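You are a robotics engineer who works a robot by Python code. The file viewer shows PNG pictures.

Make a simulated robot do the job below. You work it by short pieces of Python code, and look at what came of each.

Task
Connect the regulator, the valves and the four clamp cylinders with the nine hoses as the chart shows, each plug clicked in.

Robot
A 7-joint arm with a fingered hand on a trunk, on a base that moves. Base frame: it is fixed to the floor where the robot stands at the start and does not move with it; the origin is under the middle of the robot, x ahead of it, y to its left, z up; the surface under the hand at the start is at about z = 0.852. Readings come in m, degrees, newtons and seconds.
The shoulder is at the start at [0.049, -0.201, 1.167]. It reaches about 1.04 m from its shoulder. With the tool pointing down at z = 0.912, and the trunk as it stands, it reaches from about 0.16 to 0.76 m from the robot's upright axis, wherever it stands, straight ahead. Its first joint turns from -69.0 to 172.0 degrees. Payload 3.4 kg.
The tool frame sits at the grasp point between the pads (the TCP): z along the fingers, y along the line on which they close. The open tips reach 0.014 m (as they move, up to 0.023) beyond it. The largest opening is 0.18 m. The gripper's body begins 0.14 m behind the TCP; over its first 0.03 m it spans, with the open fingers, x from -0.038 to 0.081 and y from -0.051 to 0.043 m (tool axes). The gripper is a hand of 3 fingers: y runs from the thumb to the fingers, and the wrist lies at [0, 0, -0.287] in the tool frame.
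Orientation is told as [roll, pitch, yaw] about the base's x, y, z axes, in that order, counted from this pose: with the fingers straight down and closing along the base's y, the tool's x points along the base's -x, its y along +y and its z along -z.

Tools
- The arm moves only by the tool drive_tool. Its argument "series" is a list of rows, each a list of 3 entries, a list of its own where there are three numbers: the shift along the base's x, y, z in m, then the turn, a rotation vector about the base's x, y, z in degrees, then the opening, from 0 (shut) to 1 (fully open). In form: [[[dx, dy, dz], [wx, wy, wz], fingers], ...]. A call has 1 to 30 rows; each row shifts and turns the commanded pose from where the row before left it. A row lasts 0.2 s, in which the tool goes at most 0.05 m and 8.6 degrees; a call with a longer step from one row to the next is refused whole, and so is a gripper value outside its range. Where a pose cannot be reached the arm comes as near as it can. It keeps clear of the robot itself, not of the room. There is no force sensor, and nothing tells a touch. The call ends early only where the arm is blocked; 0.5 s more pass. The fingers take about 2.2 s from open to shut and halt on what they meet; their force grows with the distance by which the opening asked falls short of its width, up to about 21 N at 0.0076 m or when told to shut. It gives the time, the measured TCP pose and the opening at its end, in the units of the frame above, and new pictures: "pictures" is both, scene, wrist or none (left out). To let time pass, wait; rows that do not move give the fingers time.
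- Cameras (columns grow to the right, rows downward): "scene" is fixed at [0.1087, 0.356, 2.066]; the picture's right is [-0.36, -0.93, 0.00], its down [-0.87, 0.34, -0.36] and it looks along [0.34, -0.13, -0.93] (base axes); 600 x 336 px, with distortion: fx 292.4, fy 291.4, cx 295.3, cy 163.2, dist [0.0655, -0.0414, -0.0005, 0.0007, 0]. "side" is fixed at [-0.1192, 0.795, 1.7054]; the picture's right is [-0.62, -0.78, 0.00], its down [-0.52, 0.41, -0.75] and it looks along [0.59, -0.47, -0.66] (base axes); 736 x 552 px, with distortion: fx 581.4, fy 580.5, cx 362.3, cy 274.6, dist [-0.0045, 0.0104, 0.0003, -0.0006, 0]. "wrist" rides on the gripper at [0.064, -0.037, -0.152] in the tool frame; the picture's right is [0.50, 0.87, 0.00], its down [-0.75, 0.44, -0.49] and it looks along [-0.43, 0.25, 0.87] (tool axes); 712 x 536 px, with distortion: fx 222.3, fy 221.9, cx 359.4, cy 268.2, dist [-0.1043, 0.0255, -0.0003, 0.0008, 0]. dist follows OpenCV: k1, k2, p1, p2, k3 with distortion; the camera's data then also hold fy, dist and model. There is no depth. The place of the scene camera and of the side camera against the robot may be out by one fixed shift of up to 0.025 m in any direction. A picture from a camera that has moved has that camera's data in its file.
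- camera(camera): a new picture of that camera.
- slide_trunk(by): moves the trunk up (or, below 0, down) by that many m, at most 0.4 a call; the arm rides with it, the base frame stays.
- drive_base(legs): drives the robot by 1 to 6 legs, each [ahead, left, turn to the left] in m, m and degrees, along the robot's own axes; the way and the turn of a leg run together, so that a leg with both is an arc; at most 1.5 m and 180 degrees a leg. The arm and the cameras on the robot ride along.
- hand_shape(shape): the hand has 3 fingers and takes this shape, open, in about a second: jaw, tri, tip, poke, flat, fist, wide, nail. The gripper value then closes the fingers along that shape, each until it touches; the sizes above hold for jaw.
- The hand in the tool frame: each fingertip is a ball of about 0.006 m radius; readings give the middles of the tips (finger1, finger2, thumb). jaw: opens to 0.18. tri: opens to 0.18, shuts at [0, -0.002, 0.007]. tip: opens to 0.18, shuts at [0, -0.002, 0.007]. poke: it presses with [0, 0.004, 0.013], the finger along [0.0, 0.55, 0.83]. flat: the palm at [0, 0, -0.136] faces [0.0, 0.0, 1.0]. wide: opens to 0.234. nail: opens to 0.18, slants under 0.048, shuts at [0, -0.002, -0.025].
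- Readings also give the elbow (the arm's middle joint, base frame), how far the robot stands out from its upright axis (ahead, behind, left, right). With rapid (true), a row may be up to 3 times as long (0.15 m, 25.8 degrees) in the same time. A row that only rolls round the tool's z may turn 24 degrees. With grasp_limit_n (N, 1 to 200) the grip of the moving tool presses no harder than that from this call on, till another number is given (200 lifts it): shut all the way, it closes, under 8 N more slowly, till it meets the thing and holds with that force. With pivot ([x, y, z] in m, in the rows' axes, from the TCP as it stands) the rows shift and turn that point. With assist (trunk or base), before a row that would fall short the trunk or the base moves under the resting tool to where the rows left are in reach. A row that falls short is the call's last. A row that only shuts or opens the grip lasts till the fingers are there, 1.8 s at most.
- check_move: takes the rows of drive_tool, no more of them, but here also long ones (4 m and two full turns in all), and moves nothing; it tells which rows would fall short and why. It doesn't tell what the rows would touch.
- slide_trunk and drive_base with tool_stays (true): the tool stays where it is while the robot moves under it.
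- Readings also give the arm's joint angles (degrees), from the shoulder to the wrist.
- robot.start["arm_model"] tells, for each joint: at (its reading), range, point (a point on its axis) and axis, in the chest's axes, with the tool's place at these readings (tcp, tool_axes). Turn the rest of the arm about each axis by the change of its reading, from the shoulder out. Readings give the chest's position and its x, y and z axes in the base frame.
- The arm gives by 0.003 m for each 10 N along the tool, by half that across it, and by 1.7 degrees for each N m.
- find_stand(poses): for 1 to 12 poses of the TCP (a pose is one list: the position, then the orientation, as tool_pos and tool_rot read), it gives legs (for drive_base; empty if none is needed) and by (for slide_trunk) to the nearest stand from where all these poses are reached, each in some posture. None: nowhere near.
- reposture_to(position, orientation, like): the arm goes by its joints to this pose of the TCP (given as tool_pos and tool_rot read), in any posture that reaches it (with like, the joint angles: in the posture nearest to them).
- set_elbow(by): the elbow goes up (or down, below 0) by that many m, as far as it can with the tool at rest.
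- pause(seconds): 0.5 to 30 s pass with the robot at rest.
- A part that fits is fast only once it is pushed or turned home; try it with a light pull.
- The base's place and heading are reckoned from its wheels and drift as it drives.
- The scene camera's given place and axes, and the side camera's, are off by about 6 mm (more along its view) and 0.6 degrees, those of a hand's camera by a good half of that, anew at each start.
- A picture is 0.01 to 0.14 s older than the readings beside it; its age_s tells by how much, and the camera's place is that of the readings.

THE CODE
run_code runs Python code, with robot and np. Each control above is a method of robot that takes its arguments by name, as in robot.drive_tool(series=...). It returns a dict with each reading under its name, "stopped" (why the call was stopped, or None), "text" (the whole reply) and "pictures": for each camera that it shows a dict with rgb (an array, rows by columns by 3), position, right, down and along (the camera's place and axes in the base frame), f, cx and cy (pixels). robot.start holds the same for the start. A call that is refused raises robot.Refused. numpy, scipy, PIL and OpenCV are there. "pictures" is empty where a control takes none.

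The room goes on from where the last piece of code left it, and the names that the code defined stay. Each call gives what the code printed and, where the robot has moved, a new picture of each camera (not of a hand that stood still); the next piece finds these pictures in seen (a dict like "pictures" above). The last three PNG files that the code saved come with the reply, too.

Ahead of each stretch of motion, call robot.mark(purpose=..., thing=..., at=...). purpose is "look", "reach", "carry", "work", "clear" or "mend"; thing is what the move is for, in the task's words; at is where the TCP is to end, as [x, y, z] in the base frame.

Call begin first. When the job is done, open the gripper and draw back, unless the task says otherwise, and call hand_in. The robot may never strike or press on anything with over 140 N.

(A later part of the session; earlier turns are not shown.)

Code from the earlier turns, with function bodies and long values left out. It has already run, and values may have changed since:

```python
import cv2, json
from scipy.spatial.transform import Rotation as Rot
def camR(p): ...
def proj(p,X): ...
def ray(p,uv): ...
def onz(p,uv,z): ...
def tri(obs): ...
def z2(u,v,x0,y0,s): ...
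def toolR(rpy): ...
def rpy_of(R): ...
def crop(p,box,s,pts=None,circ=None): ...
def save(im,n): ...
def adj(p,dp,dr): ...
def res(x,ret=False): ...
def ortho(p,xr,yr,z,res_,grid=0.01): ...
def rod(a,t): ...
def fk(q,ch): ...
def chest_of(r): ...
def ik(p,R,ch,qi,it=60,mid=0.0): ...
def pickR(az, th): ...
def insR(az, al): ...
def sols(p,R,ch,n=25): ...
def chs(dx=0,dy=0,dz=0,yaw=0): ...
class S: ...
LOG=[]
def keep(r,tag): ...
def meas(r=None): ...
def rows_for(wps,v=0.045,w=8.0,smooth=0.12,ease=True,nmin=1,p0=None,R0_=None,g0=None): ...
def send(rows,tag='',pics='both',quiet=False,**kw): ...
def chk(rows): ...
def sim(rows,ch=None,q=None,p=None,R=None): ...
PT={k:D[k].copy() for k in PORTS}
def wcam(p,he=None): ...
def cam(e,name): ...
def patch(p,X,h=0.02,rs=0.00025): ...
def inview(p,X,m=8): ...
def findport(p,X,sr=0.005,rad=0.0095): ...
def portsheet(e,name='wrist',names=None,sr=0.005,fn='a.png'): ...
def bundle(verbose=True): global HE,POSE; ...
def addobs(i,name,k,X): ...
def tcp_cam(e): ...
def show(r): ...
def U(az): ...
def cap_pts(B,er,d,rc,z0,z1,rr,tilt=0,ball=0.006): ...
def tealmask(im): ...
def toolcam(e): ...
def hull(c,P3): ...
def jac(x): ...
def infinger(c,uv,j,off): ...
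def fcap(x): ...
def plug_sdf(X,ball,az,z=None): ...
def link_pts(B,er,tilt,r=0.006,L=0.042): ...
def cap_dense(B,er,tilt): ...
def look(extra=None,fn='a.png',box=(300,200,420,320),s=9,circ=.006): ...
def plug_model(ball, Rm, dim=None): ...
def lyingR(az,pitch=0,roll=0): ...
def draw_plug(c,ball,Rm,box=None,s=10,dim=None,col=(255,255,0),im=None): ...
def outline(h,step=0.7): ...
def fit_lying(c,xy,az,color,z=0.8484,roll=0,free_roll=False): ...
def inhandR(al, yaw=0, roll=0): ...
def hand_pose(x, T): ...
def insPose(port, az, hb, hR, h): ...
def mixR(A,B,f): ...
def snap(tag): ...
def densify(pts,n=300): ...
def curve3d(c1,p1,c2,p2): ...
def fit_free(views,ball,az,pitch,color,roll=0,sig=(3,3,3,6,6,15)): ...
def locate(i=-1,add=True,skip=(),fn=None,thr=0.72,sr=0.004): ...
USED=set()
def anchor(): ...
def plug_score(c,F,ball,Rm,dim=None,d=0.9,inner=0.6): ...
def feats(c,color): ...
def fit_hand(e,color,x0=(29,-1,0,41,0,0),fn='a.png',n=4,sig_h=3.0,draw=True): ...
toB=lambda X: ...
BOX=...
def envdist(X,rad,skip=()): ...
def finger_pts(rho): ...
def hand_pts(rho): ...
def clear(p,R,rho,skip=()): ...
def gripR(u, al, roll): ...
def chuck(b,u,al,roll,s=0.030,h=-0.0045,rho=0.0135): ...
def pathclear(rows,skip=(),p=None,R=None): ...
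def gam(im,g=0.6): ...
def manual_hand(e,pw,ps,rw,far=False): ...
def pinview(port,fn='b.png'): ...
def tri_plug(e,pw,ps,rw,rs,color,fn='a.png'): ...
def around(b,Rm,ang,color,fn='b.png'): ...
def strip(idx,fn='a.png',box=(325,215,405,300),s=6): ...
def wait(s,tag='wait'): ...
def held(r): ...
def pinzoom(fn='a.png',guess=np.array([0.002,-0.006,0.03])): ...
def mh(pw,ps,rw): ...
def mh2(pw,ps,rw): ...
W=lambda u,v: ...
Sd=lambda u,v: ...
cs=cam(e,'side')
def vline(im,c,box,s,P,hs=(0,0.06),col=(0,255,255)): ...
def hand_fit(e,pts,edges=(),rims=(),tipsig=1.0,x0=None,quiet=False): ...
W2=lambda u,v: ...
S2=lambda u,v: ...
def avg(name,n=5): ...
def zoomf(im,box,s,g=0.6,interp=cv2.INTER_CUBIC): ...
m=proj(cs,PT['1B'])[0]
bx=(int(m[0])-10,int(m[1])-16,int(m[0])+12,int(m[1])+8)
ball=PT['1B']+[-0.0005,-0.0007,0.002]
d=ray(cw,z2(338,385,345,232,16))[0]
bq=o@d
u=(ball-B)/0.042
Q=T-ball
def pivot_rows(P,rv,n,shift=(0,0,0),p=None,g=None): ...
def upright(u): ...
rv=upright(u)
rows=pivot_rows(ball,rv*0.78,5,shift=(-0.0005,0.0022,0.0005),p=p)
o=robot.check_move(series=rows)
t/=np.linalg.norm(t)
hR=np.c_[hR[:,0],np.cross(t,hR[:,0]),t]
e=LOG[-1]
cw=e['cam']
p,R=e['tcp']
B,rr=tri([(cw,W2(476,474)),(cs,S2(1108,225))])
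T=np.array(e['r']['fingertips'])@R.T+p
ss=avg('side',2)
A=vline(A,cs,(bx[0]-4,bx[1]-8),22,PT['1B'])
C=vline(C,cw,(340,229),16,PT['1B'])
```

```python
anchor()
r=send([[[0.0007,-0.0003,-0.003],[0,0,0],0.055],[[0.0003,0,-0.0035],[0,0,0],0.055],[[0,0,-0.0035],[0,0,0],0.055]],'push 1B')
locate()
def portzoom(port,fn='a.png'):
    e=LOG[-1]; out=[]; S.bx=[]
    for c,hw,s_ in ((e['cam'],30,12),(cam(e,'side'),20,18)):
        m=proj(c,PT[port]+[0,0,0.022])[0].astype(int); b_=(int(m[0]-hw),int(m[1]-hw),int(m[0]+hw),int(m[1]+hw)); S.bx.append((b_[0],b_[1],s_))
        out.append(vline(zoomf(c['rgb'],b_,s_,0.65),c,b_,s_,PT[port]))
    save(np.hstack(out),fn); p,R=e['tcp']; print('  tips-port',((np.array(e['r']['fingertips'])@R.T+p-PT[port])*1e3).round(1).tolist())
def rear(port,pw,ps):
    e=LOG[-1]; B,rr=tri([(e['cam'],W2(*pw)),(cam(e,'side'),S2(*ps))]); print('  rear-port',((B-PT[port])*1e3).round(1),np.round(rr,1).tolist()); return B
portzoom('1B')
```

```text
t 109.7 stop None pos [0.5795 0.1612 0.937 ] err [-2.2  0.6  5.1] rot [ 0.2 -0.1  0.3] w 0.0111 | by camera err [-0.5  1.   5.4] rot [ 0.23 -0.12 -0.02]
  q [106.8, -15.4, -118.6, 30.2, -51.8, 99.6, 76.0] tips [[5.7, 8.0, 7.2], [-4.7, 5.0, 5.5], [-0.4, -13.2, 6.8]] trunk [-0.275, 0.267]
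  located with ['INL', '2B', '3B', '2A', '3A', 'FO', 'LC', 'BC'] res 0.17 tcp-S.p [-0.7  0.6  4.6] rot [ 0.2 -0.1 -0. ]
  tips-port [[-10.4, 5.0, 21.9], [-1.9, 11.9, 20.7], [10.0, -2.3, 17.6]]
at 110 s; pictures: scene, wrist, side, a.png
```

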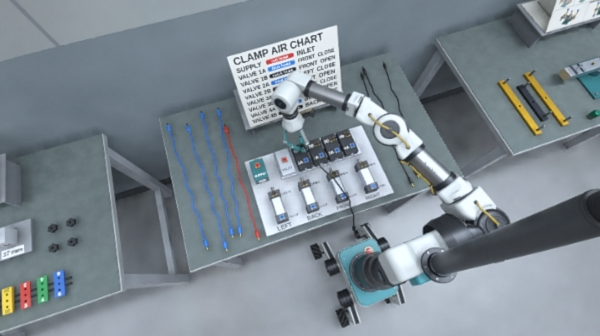

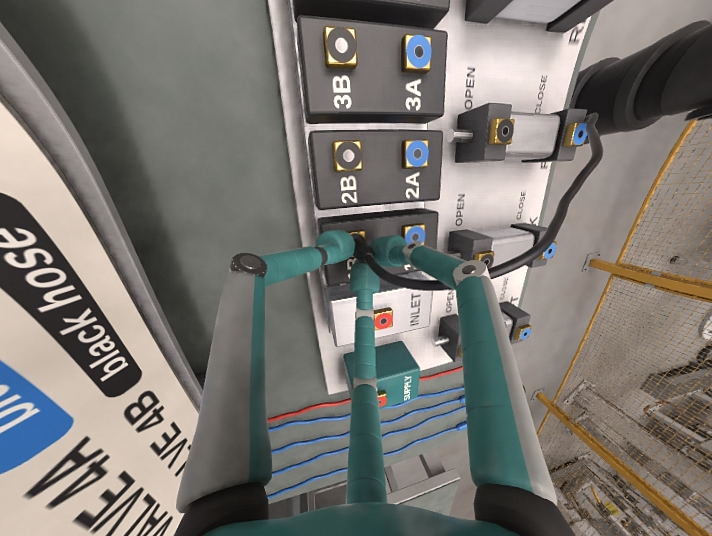

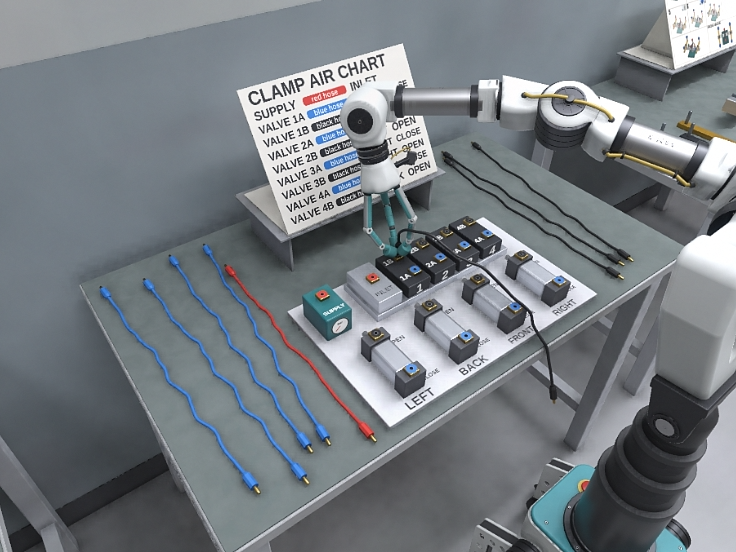

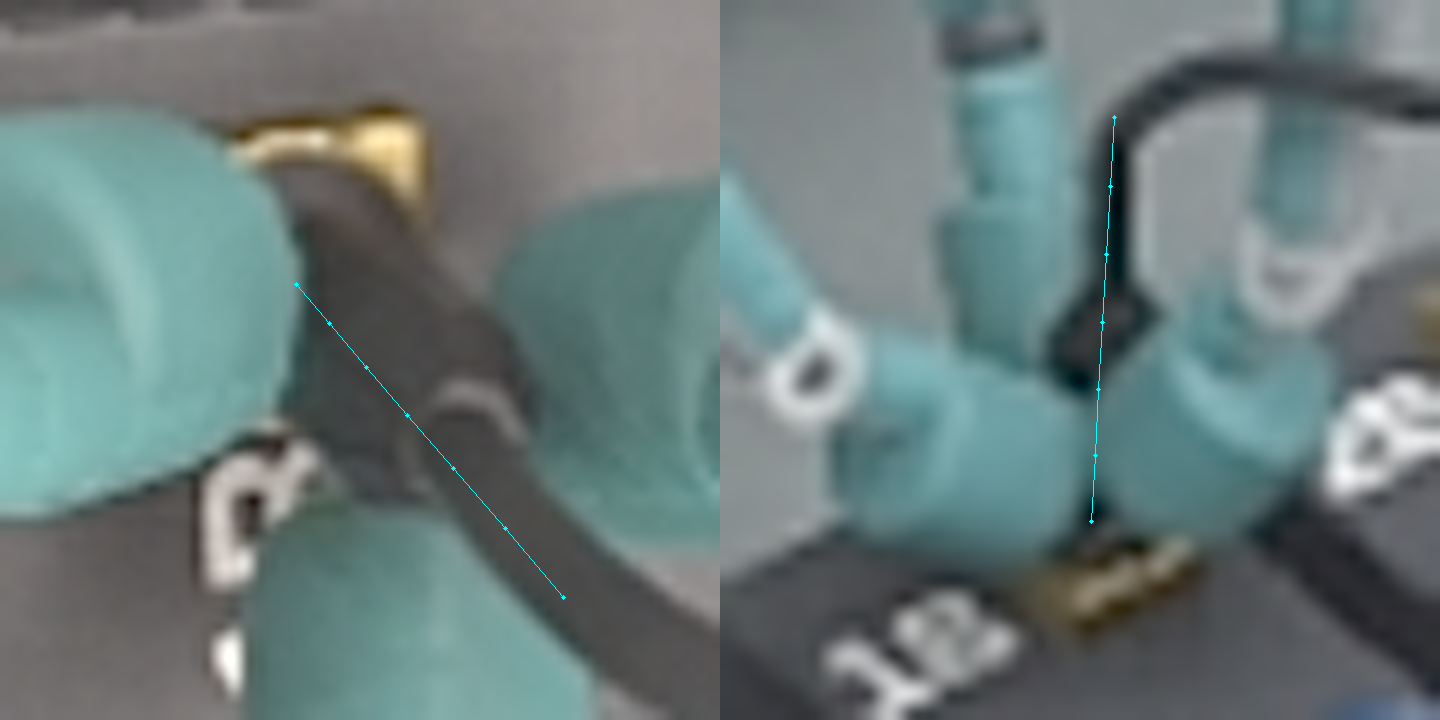

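```python
rear('1B',(465,447),(1108,298))
r=send([[[0.001,-0.0005,-0.002],[0,0,0],0.055],[[0.0003,0,-0.003],[0,0,0],0.055]],'push 1B 2')
locate(); portzoom('1B')
```

```text
rear-port [-2.   0.9 35.2] [[-0.2, 0.2], [0.1, 0.0]]
t 110.7 stop None pos [0.5815 0.161  0.9303] err [-1.5  0.9  3.4] rot [0.1 0.1 0.1] w 0.0111 | by camera err [-1.6  2.1  3.3] rot [ 0.3   0.13 -0.02]
  q [106.1, -15.6, -118.8, 29.5, -51.9, 99.4, 75.6] tips [[6.4, 9.0, 7.2], [-6.0, 4.1, 4.7], [-0.4, -13.2, 6.8]] trunk [-0.275, 0.267]
  located with ['INL', '2B', '3B', '2A', '3A', 'FO', 'LC', 'FC'] res 0.18 tcp-S.p [-0.5  1.3  3.2] rot [ 0.26  0.04 -0.04]
  tips-port [[-10.1, 5.2, 15.8], [1.2, 12.6, 14.6], [11.4, -2.2, 11.2]]
at 111 s; pictures: scene, wrist, side, a.png
```

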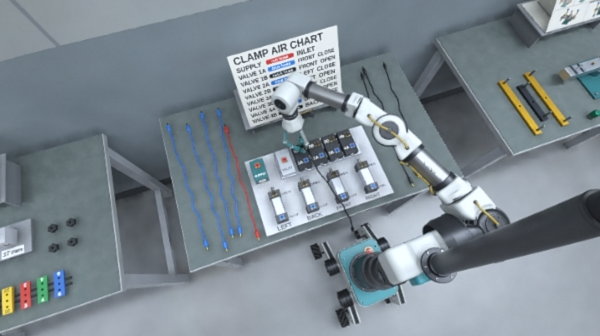

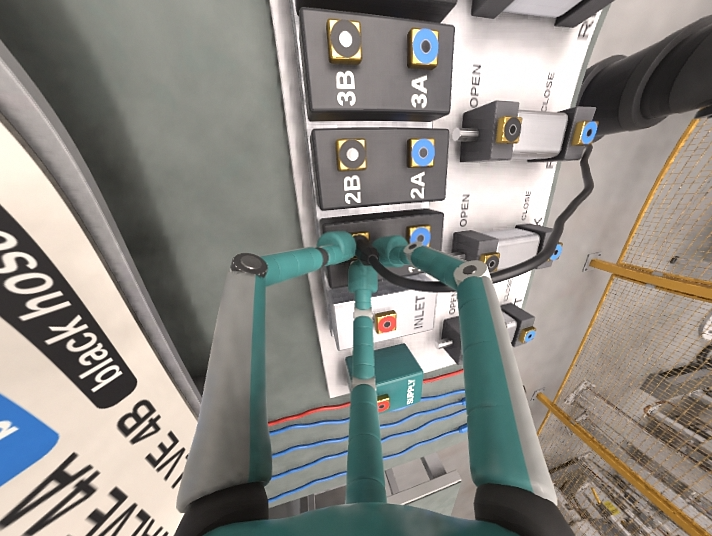

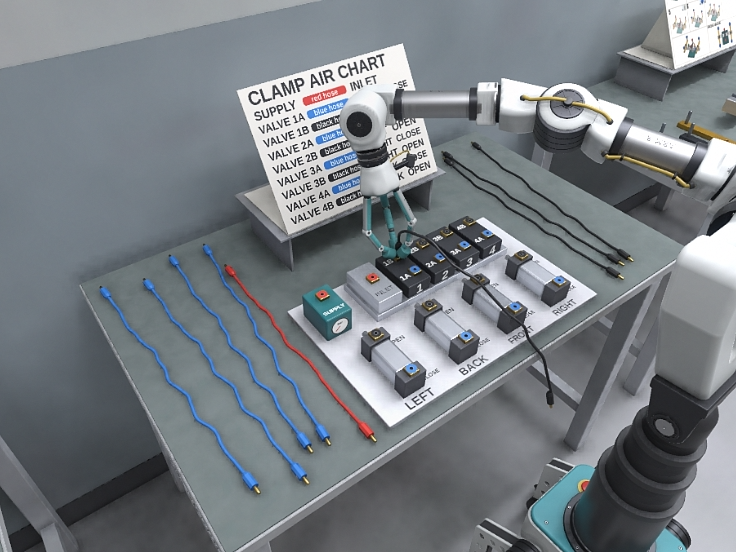

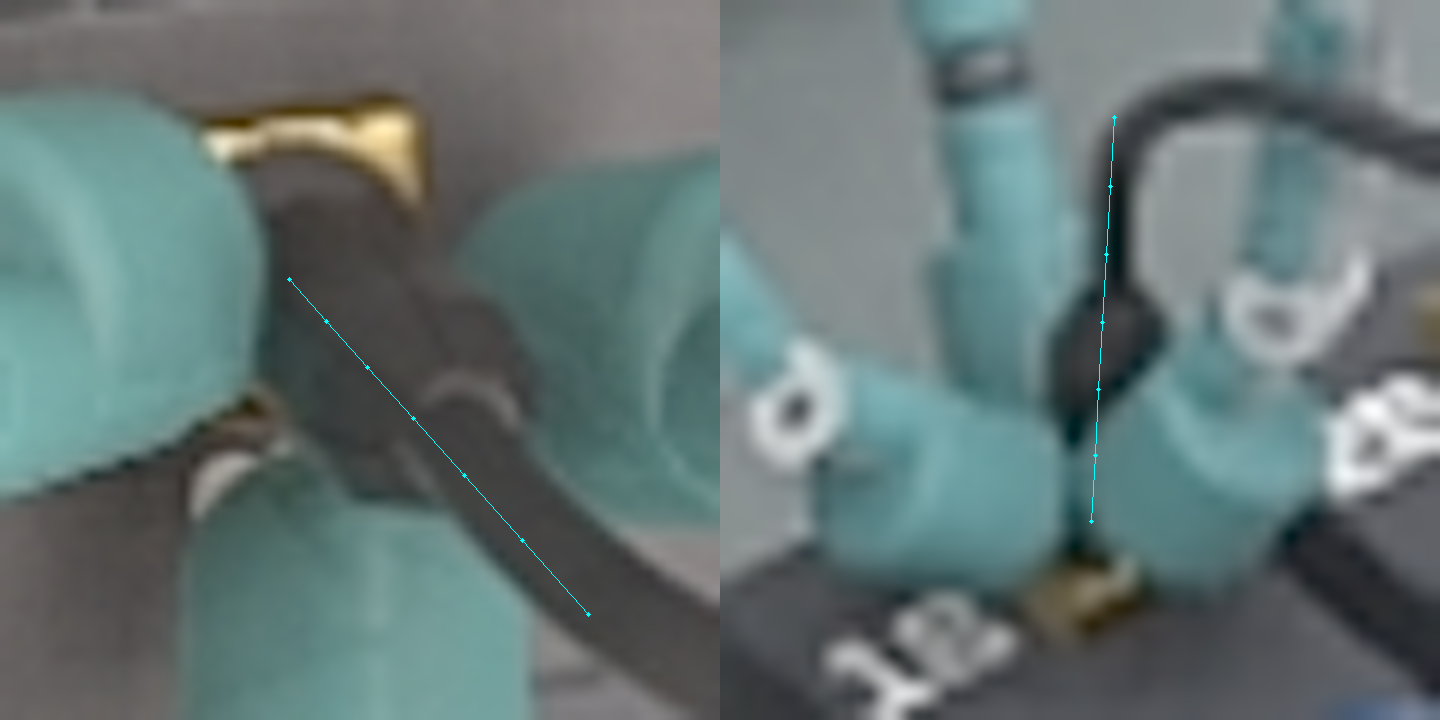

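```python
anchor(); S.p=S.p-np.array([-0.0005,0.0013,0.0032])
Rv=pickR(-30,-4)
ctr=PT['1B']+[-0.0018,0.0008,0.039]
pv=ctr-Rv@np.array([0,0,0.007])
robot.mark(purpose='work',thing='press plug of black hose home in 1B',at=pv.tolist())
rows=[[[0,0,0.003],[0,0,0],0.13],[[0,0,0],[0,0,0],0.14]]+rows_for([(pv,Rv,0.13)],v=0.01,w=5,p0=S.p+[0,0,0.003],g0=0.14)+[[[0,0,0],[0,0,0],0.13]]
r=send(rows,'shoulder 1B')
locate(); portzoom('1B')
```

```text
t 113.8 stop None pos [0.5763 0.158  0.958 ] err [-2.4  2.   1.8] rot [ 0.1 -0.   0.3] w 0.0242 | by camera err [-1.5  0.7  2. ] rot [0.25 0.06 0.08]
  q [116.1, -1.7, -115.2, 59.9, -55.1, 80.1, 83.2] tips [[16.1, 8.6, 6.7], [-16.4, 10.0, 6.6], [0.4, -17.8, 7.1]] trunk [-0.275, 0.267]
  located with ['2B', '3B', '2A', '3A', 'FO', 'BC', 'FC'] res 0.14 tcp-S.p [-1.6  1.   1.5] rot [ 0.26 -0.03  0.13]
  tips-port [[-18.8, -7.8, 41.4], [-3.8, 21.0, 41.7], [11.8, -7.3, 39.2]]
at 114 s; pictures: scene, wrist, side, a.png
```

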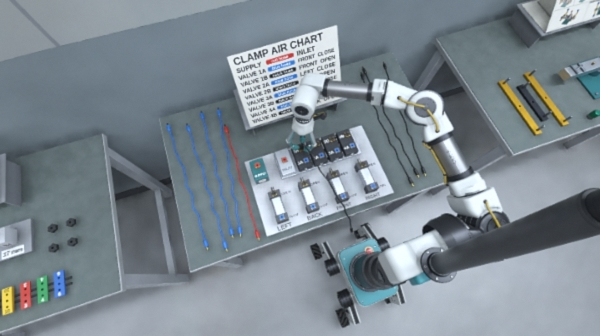

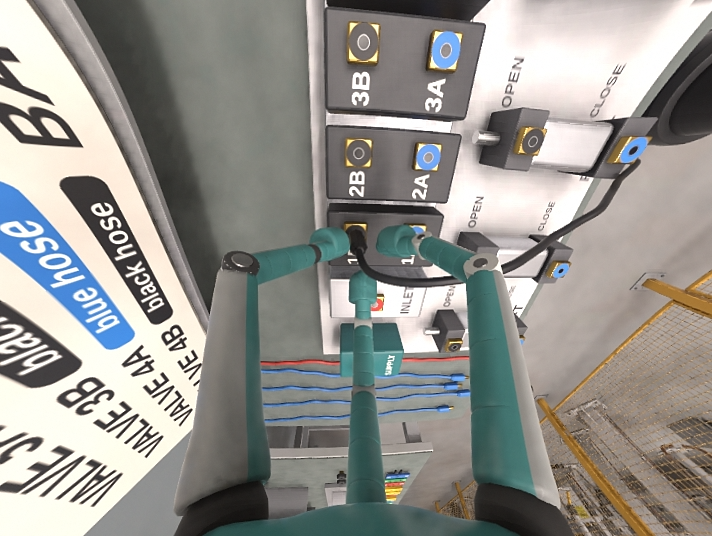

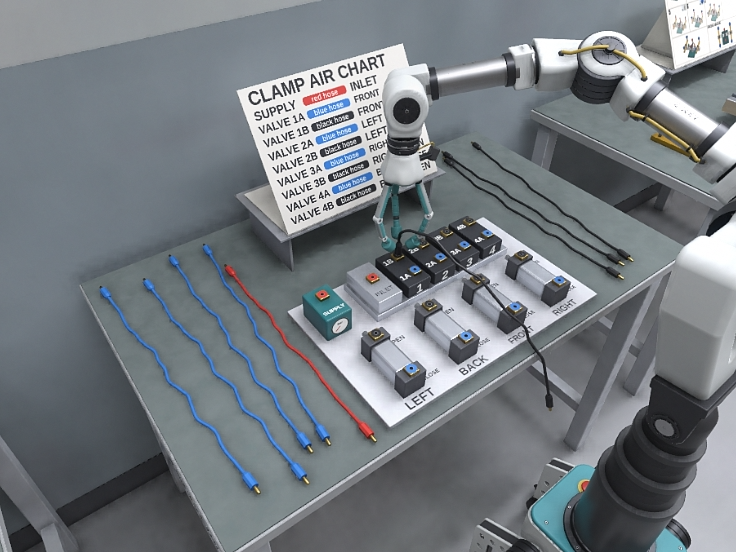

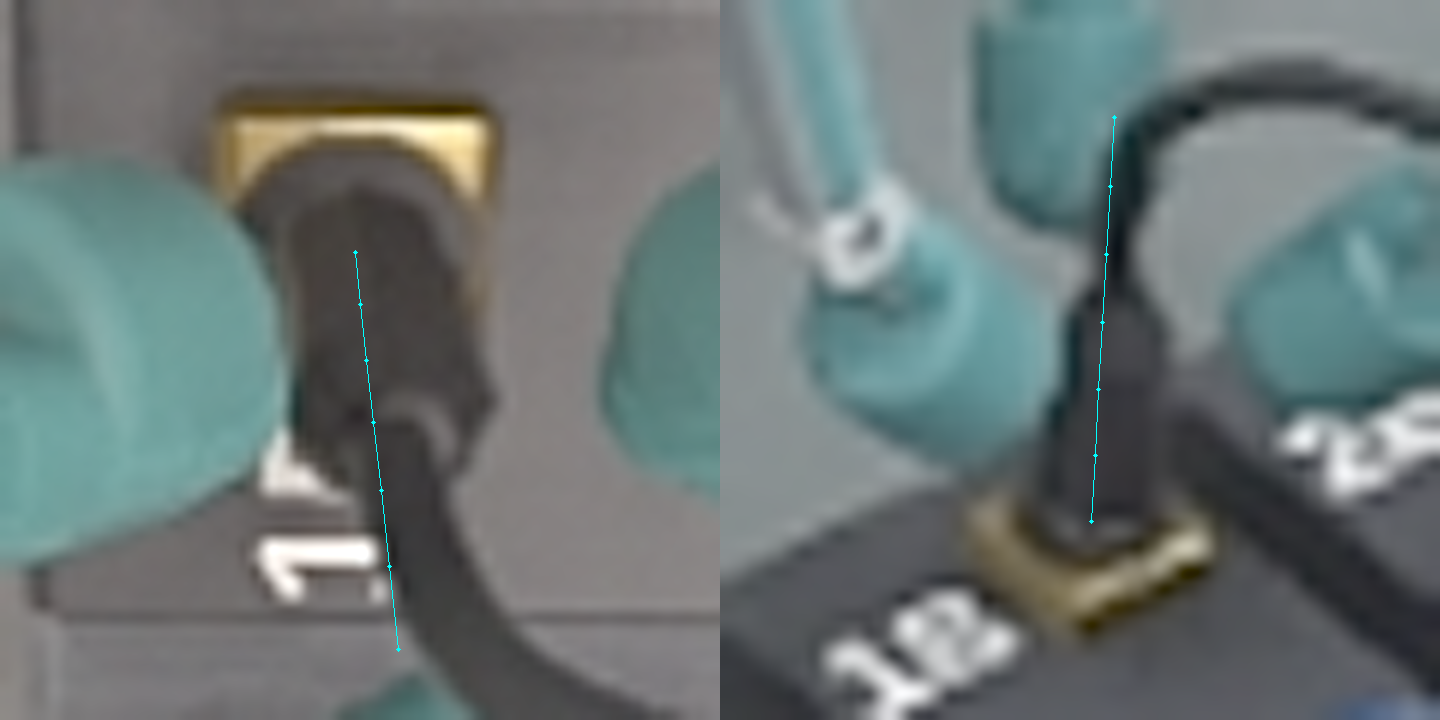

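```python
B=rear('1B',(397,452),(1118,290))
anchor(); p,R=LOG[-1]['tcp']; c0=p+R@np.array([0,0,0.007])
d=np.r_[(B[:2]+PT['1B'][:2])/2-c0[:2],-0.001]; print(d)
rows=[[d.tolist(),[0,0,0],0.08],[[0,0,0],[0,0,0],0.025],[[0,0,-0.002],[0,0,0],0.025],[[0,0,-0.003],[0,0,0],0.025],[[0,0,-0.003],[0,0,0],0.025],[[0,0,-0.003],[0,0,0],0.025]]
r=send(rows,'press 1B')
locate(); portzoom('1B')
```

```text
rear-port [-1.5 -0.6 35.4] [[0.2, -0.1], [-0.1, -0.0]]
[ 0.0026 -0.0022 -0.001 ]
t 116.0 stop None pos [0.5785 0.1549 0.9492] err [-1.3 -0.   3.5] rot [ 0.2 -0.1  0.3] w 0.0065 | by camera err [ 0.6 -0.4  4.8] rot [ 0.17 -0.06  0.23]
  q [115.2, -1.6, -115.5, 59.4, -55.6, 79.6, 82.7] tips [[6.6, 3.6, 7.4], [-7.7, 3.9, 7.3], [0.2, -8.0, 5.7]] trunk [-0.275, 0.267]
  located with ['INL', '2B', '3B', '2A', '3A', 'FO', 'LC', 'BC', 'FC'] res 0.21 tcp-S.p [ 0.8 -0.4  3.8] rot [ 0.22 -0.1   0.13]
  tips-port [[-6.4, -4.6, 32.1], [0.5, 8.0, 32.3], [6.9, -4.9, 33.1]]
at 116 s; pictures: scene, wrist, side, a.png
```

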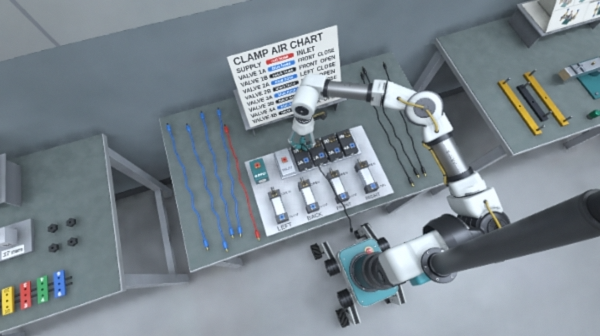

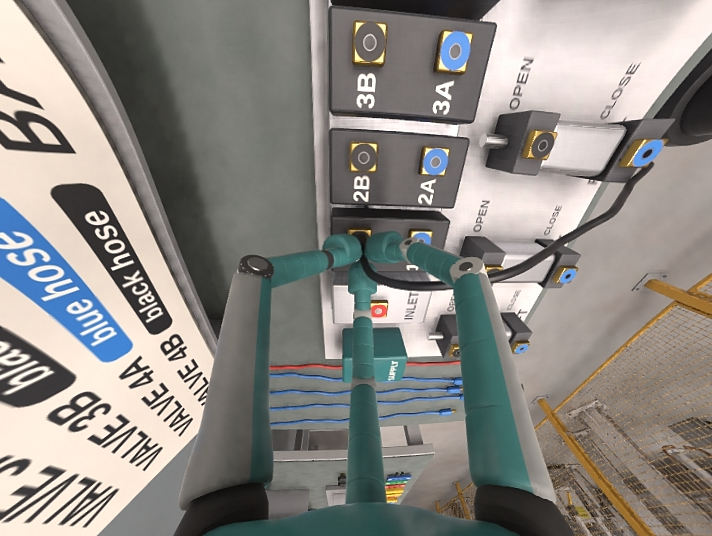

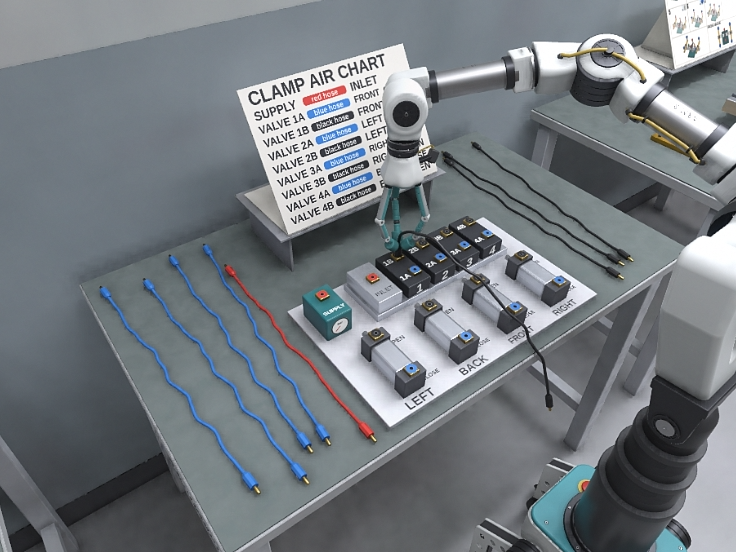

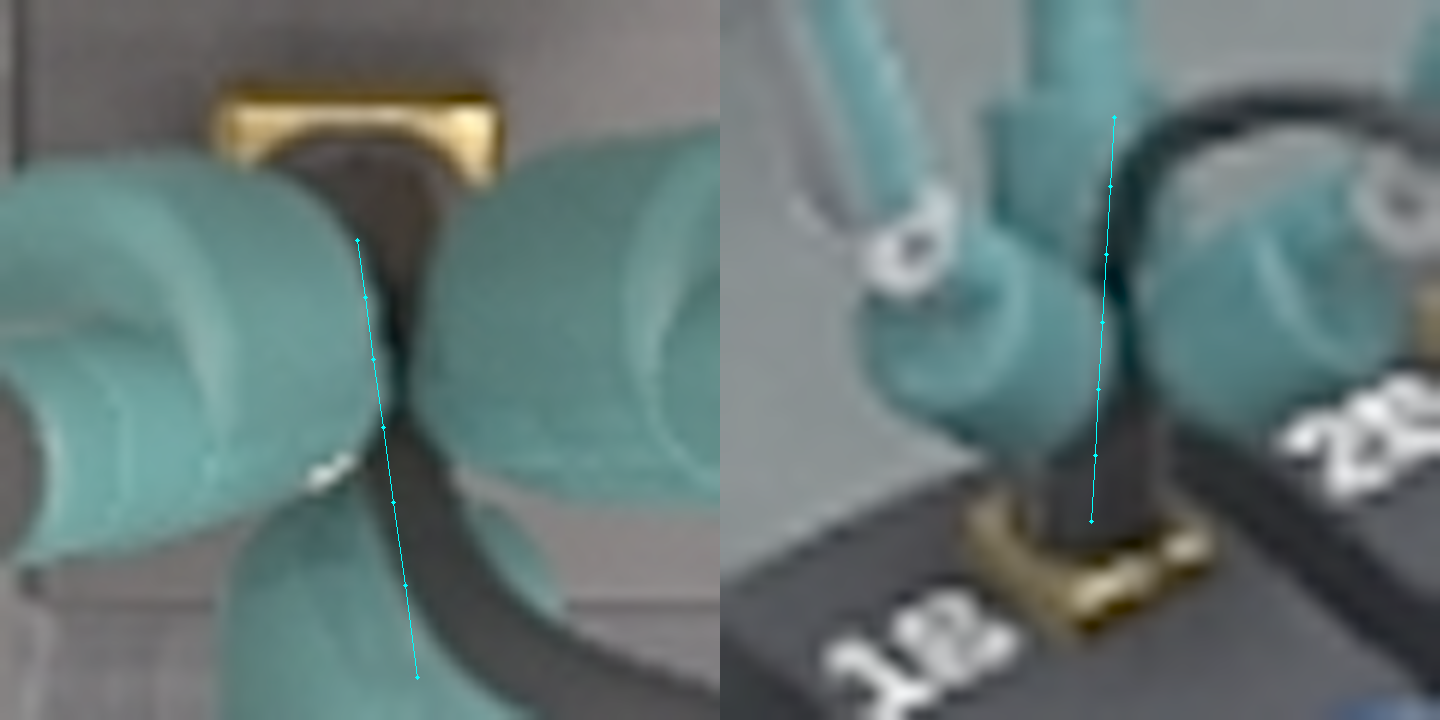

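```python
r=send([[[0,0,-0.002],[0,0,0],0.025],[[0,0,-0.002],[0,0,0],0.025]],'press 1B 2')
locate(); portzoom('1B')
```

```text
t 116.6 stop None pos [0.5786 0.1556 0.9485] err [-1.2  0.7  6.8] rot [ 0.2 -0.4  0.2] w 0.0063 | by camera err [-0.1  0.2  8.1] rot [ 0.41 -0.23  0.1 ]
  q [115.2, -1.5, -115.5, 59.8, -55.7, 79.3, 82.9] tips [[6.6, 3.6, 7.4], [-7.7, 3.9, 7.3], [0.2, -8.0, 5.7]] trunk [-0.275, 0.267]
  located with ['INL', '2B', '3B', '2A', '3A', 'FO', 'LC', 'BC', 'FC'] res 0.28 tcp-S.p [ 0.3 -0.4  7.2] rot [ 0.37 -0.27  0.08]
  tips-port [[-6.8, -4.6, 31.5], [0.0, 7.9, 31.8], [6.5, -4.9, 32.5]]
at 117 s; pictures: scene, wrist, side, a.png
```

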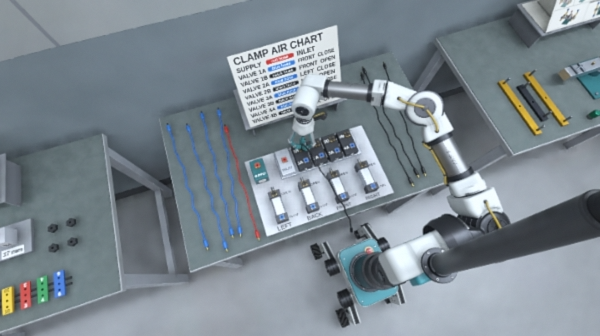

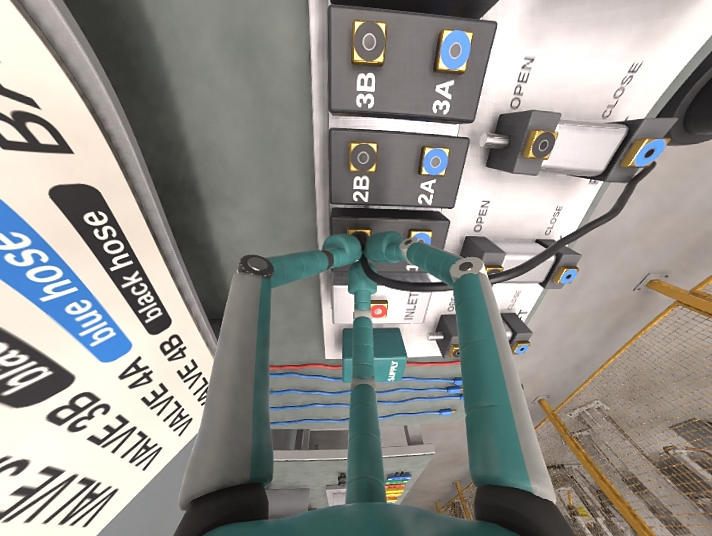

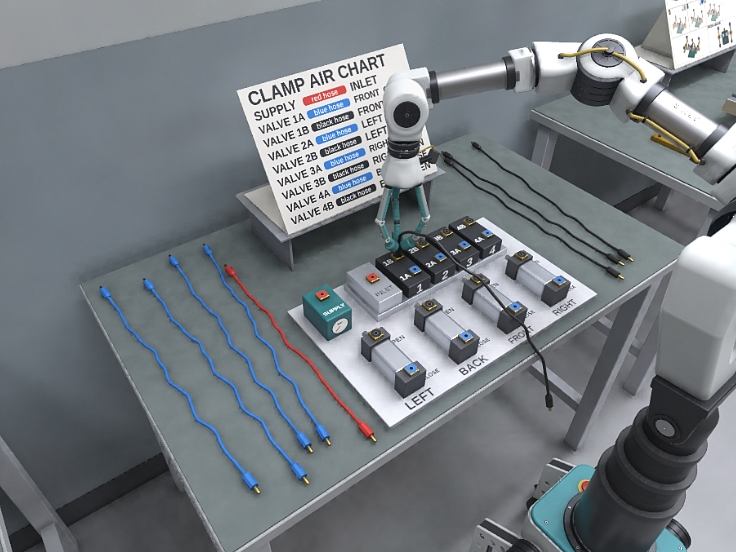

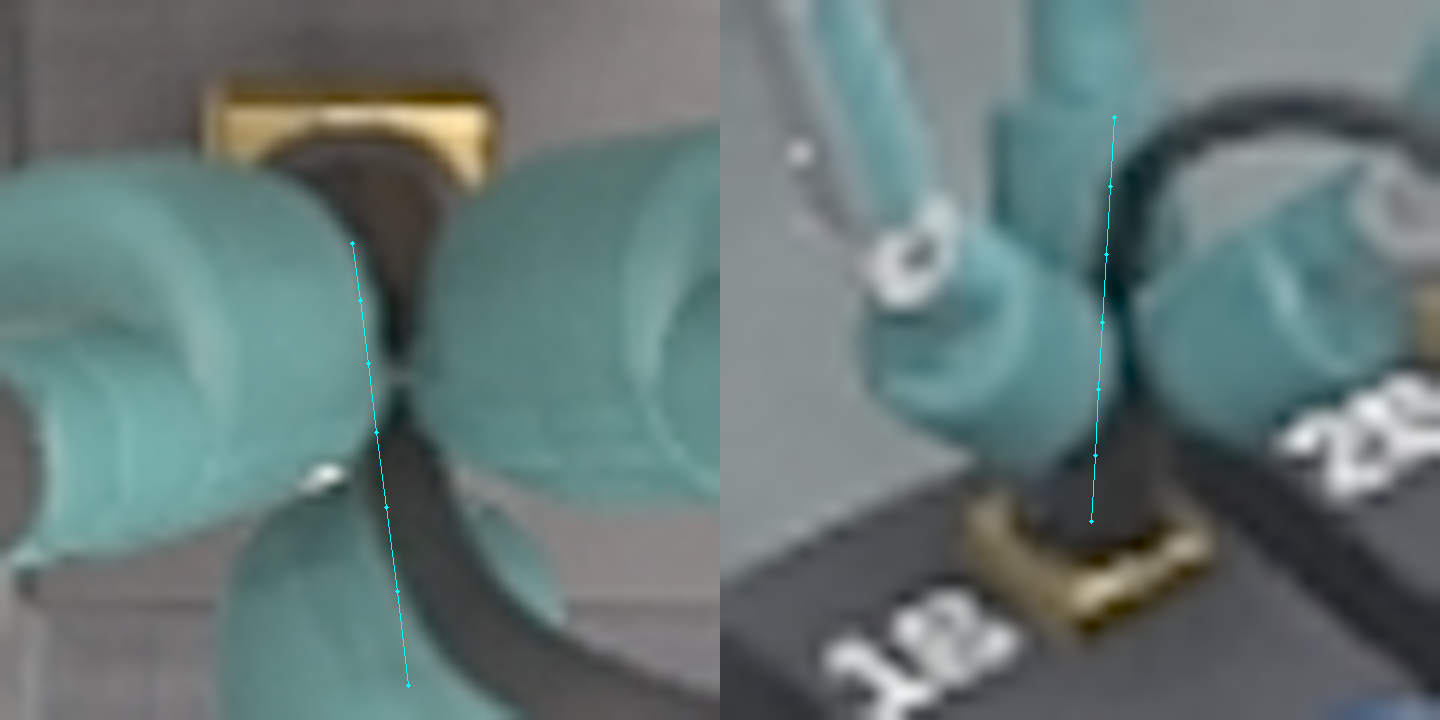

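```python
r=send([[[0,0,0.004],[0,0,0],0.025],[[0,0,0.004],[0,0,0],0.025],[[0,0,0.0035],[0,0,0],0.025]],'pull 1B')
locate(); portzoom('1B')
```

```text
t 117.6 stop None pos [0.5794 0.1558 0.9501] err [-0.4  0.9 -3.1] rot [-0.1  0.   0.3] w 0.0059 | by camera err [-0.3 -0.5 -2.2] rot [0.1  0.   0.22]
  q [115.4, -1.5, -115.3, 59.6, -55.6, 79.9, 82.8] tips [[6.6, 3.6, 7.4], [-7.7, 3.9, 7.3], [0.4, -8.1, 7.7]] trunk [-0.275, 0.267]
  located with ['INL', '2B', '3B', '2A', '3A', 'FO', 'LC', 'BC', 'FC'] res 0.25 tcp-S.p [ 0.5 -0.6 -2.3] rot [ 0.11 -0.04  0.18]
  tips-port [[-6.7, -4.8, 33.6], [0.2, 7.7, 33.8], [6.5, -5.2, 32.5]]
at 118 s; pictures: scene, wrist, side, a.png
```

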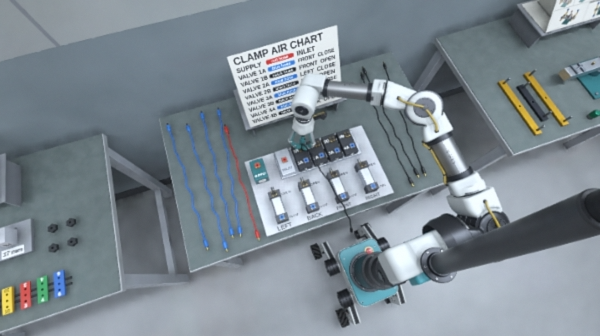

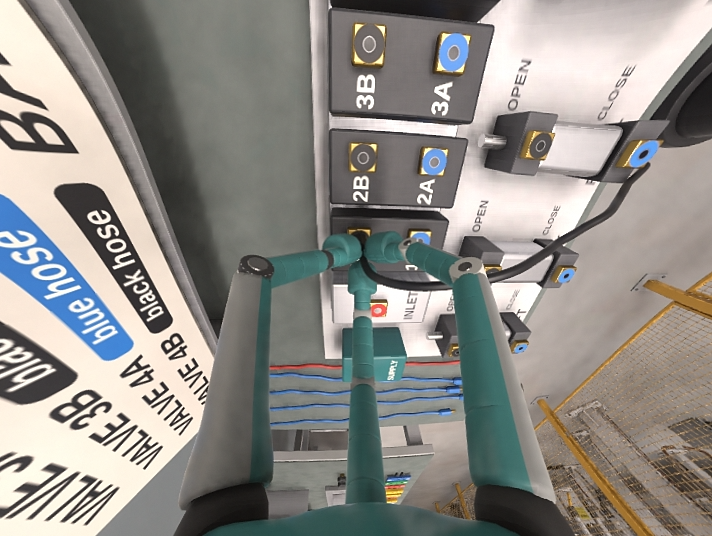

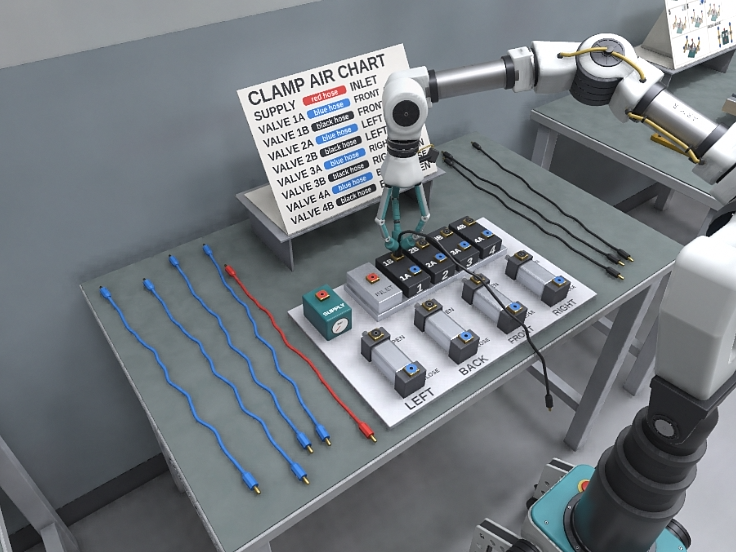

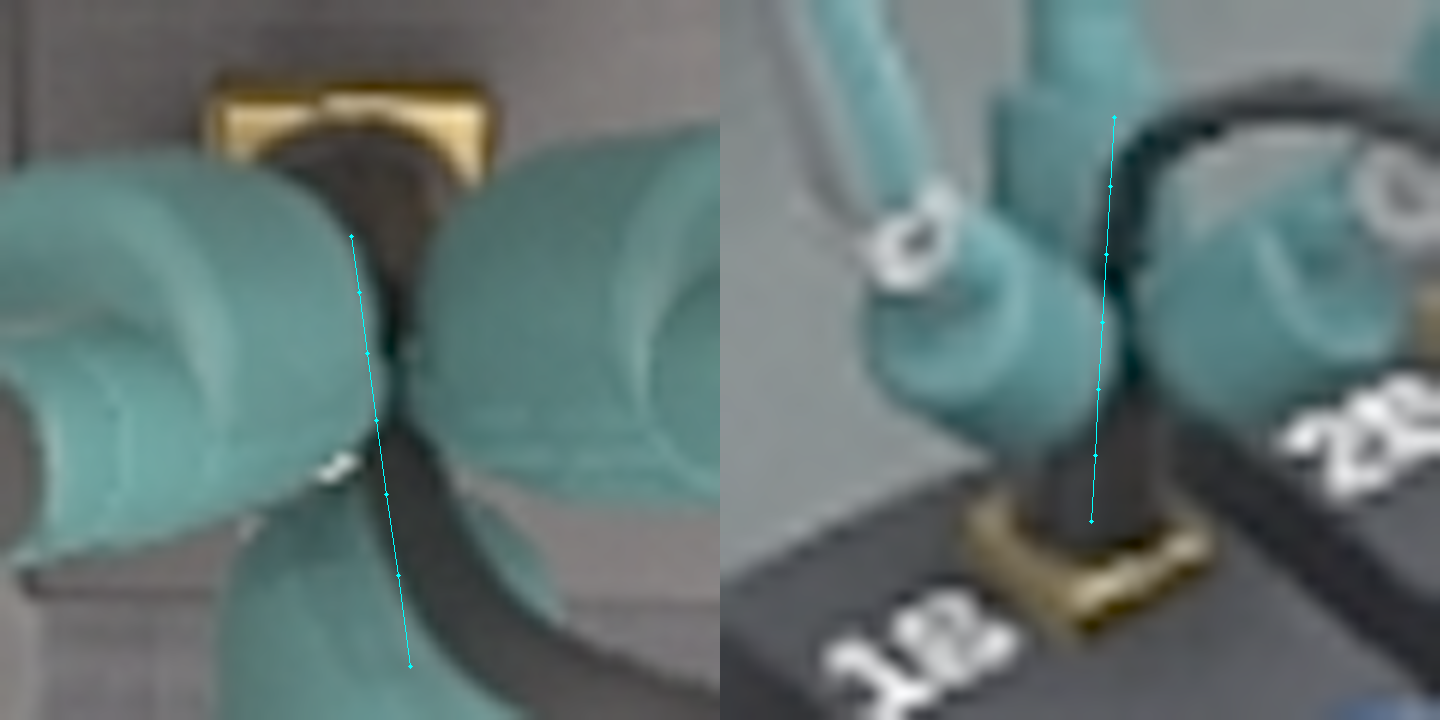

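```python
USED.add('1B')
e=LOG[-1]; cs=cam(e,'side'); cc=cam(e,'scene')
A=zoomf(cs['rgb'],(520,340,580,420),10,0.7); B=zoomf(cc['rgb'],(335,195,375,245),16,0.7)
save(np.hstack([A,B]),'a.png')
print({k:v for k,v in S.r.items() if k not in ('pictures','text')})
print(BOX)
```

```text
{'stopped': None, 't': 117.6, 'tool_pos': [0.5794, 0.1558, 0.9501], 'tool_rot': [4.0, 0.1, 60.3], 'gripper_width': 0.0059, 'shape': 'jaw', 'fingertips': [[0.0066, 0.0036, 0.0074], [-0.0077, 0.0039, 0.0073], [0.0004, -0.0081, 0.0077]], 'joint angles': [115.4, -1.5, -115.3, 59.6, -55.6, 79.9, 82.8], 'elbow': [0.4154, -0.1608, 1.2816], "joints allow a turn about the tool's z of": [100.0, -260.0], 'trunk travel left (down, up)': [-0.275, 0.267], 'robot x, y, heading': [-0.0016, 0.0013, 0.1], 'stands out': [0.703, 0.256, 0.238, 0.269], 'chest position': [0.0336, -0.0024, 1.1677], 'chest axes': [[0.995, 0.0001, -0.1001], [0.0, 1.0, 0.0012], [0.1001, -0.0012, 0.995]]}
{'table': (array([ 0.0875, -0.025 ,  0.8155]), array([0.3525, 0.595 , 0.0255])), 'board': (array([-0.069 , -0.03  ,  0.8455]), array([0.169 , 0.279 , 0.0055])), 'inlet': (array([0.026 , 0.085 , 0.8772]), array([0.055 , 0.03  , 0.0272])), 'supply': (array([0.023, 0.201, 0.881]), array([0.043, 0.031, 0.031])), 'shelf': (array([ 0.3   , -0.0265,  0.949 ]), array([0.105 , 0.2305, 0.006 ])), 'legL': (array([0.3025, 0.17  , 0.895 ]), array([0.0875, 0.005 , 0.055 ])), 'legR': (array([ 0.3025, -0.223 ,  0.895 ]), array([0.0875, 0.005 , 0.055 ])), 'wall': (array([0.55, 0.  , 1.  ]), array([0.05, 1.5 , 1.  ])), 'valve1': (array([0.025 , 0.0125, 0.8772]), array([0.055 , 0.0305, 0.0272])), 'valve2': (array([ 0.025 , -0.0575,  0.8772]), array([0.055 , 0.0305, 0.0272])), 'valve3': (array([ 0.025 , -0.1275,  0.8772]), array([0.055 , 0.0305, 0.0272])),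 'valve4': (array([ 0.025 , -0.1975,  0.8772]), array([0.055 , 0.0305, 0.0272])), 'cylL': (array([-0.1435,  0.1702,  0.8752]), array([0.0652, 0.024 , 0.0252])), 'cylB': (array([-0.1433,  0.0399,  0.8752]), array([0.0652, 0.024 , 0.0252])), 'cylF': (array([-0.1431, -0.0903,  0.8752]), array([0.0651, 0.024 , 0.0252])), 'cylR': (array([-0.1429, -0.2204,  0.8752]), array([0.0651, 0.024 , 0.0252])), 'pSUP': (array([0.0419, 0.2002, 0.9041]), array([0.01  , 0.01  , 0.0141])), 'pINL': (array([0.0321, 0.0853, 0.9001]), array([0.01  , 0.01  , 0.0101])), 'p1B': (array([0.0571, 0.0001, 0.9001]), array([0.01  , 0.01  , 0.0101])), 'p2B': (array([ 0.0573, -0.07  ,  0.9001]), array([0.01  , 0.01  , 0.0101])), 'p3B': (array([ 0.0574, -0.1401,  0.9001]), array([0.01  , 0.01  , 0.0101])), 'p4B': (array([ 0.0575, -0.2102,  0.9001]), array([0.01  , 0.01  , 0.0101])), 'p1A': (array([ 0.    , -0.    ,  0.9001]), array([0.01  , 0.01  , 0.0101])), 'p2A': (array([ 0.0001, -0.0701,  0.9001]), array([0.01  , 0.01  , 0.0101])), 'p3A': (array([ 0.0003, -0.1403,  0.9001]), array([0.01  , 0.01  , 0.0101])), 'p4A': (array([ 0.0003, -0.2102,  0.9001]), array([0.01  , 0.01  , 0.0101])), 'pLO': (array([-0.0924,  0.1701,  0.8981]), array([0.01  , 0.01  , 0.0081])), 'pBO': (array([-0.0921,  0.0399,  0.8981]), array([0.01  , 0.01  , 0.0081])), 'pFO': (array([-0.0921, -0.0902,  0.8981]), array([0.01  , 0.01  , 0.0081])), 'pRO': (array([-0.0918, -0.2203,  0.8981]), array([0.01  , 0.01  , 0.0081])), 'pLC': (array([-0.1947,  0.1702,  0.8982]), array([0.01  , 0.01  , 0.0082])), 'pBC': (array([-0.1946,  0.0399,  0.8981]), array([0.01  , 0.01  , 0.0081])), 'pFC': (array([-0.1942, -0.0903,  0.8981]), array([0.01  , 0.01  , 0.0081])), 'pRC': (array([-0.194 , -0.2204,  0.8981]), array([0.01  , 0.01  , 0.0081]))}
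at 118 s; pictures: a.png
```

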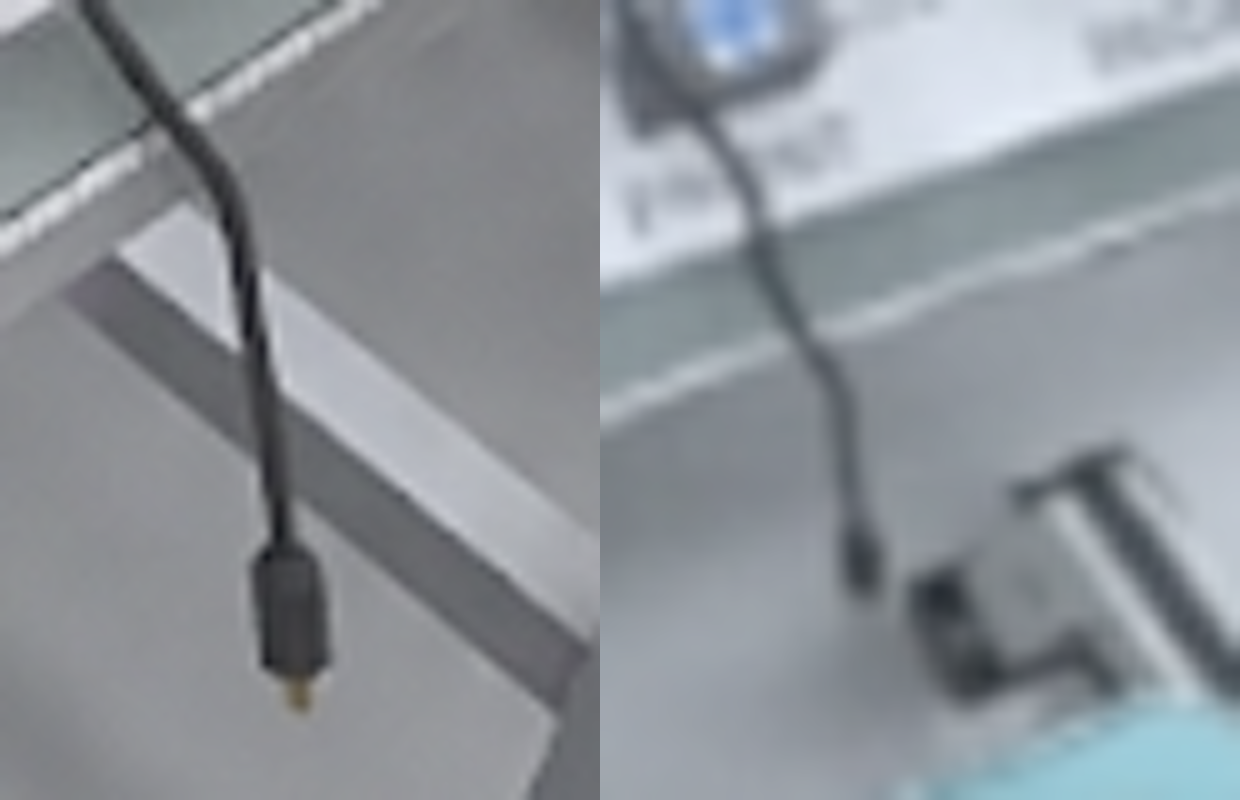

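```python
sz=lambda u,v:z2(u,v,520,340,10); cz=lambda u,v:z2(u-600,v,335,195,16)
A,ra=tri([(cs,sz(299,700)),(cc,cz(866,606))]); B,rb=tri([(cs,sz(284,545)),(cc,cz(857,525))]); print(A,ra,B,rb,np.linalg.norm(A-B))
d=A-B; print(np.degrees(np.arctan2(d[1],d[0])),np.degrees(np.arcsin(-d[2]/np.linalg.norm(d))))
hs=[sz(*q) for q in [(284,545),(262,380),(238,220),(180,120),(90,0)]]; hc=[cz(*q) for q in [(857,525),(845,430),(825,355),(770,265),(745,175),(700,110)]]
print(curve3d(cs,hs,cc,hc)[::5])
for k,v in robot.start.items():
    if k in ('stands out',): print(k,v)
```

```text
[0.1942 0.062  0.6999] [array([0.8, 0.3]), array([-0.3, -0.3])] [0.2109 0.0616 0.7357] [array([-0.3, -0.1]), array([0.1, 0.1])] 0.03943588122274067
178.9350294863036 65.03627977788194
[[0.2109 0.0616 0.7357]
 [0.2172 0.0643 0.7551]
 [0.2223 0.0669 0.7768]
 [0.2271 0.0695 0.7985]
 [0.2337 0.0711 0.8163]
 [0.2435 0.072  0.8285]
 [0.2542 0.0755 0.84  ]
 [0.265  0.0802 0.8516]]
stands out [0.529, 0.256, 0.238, 0.356]
at 118 s; pictures: none, as the robot has not moved
```

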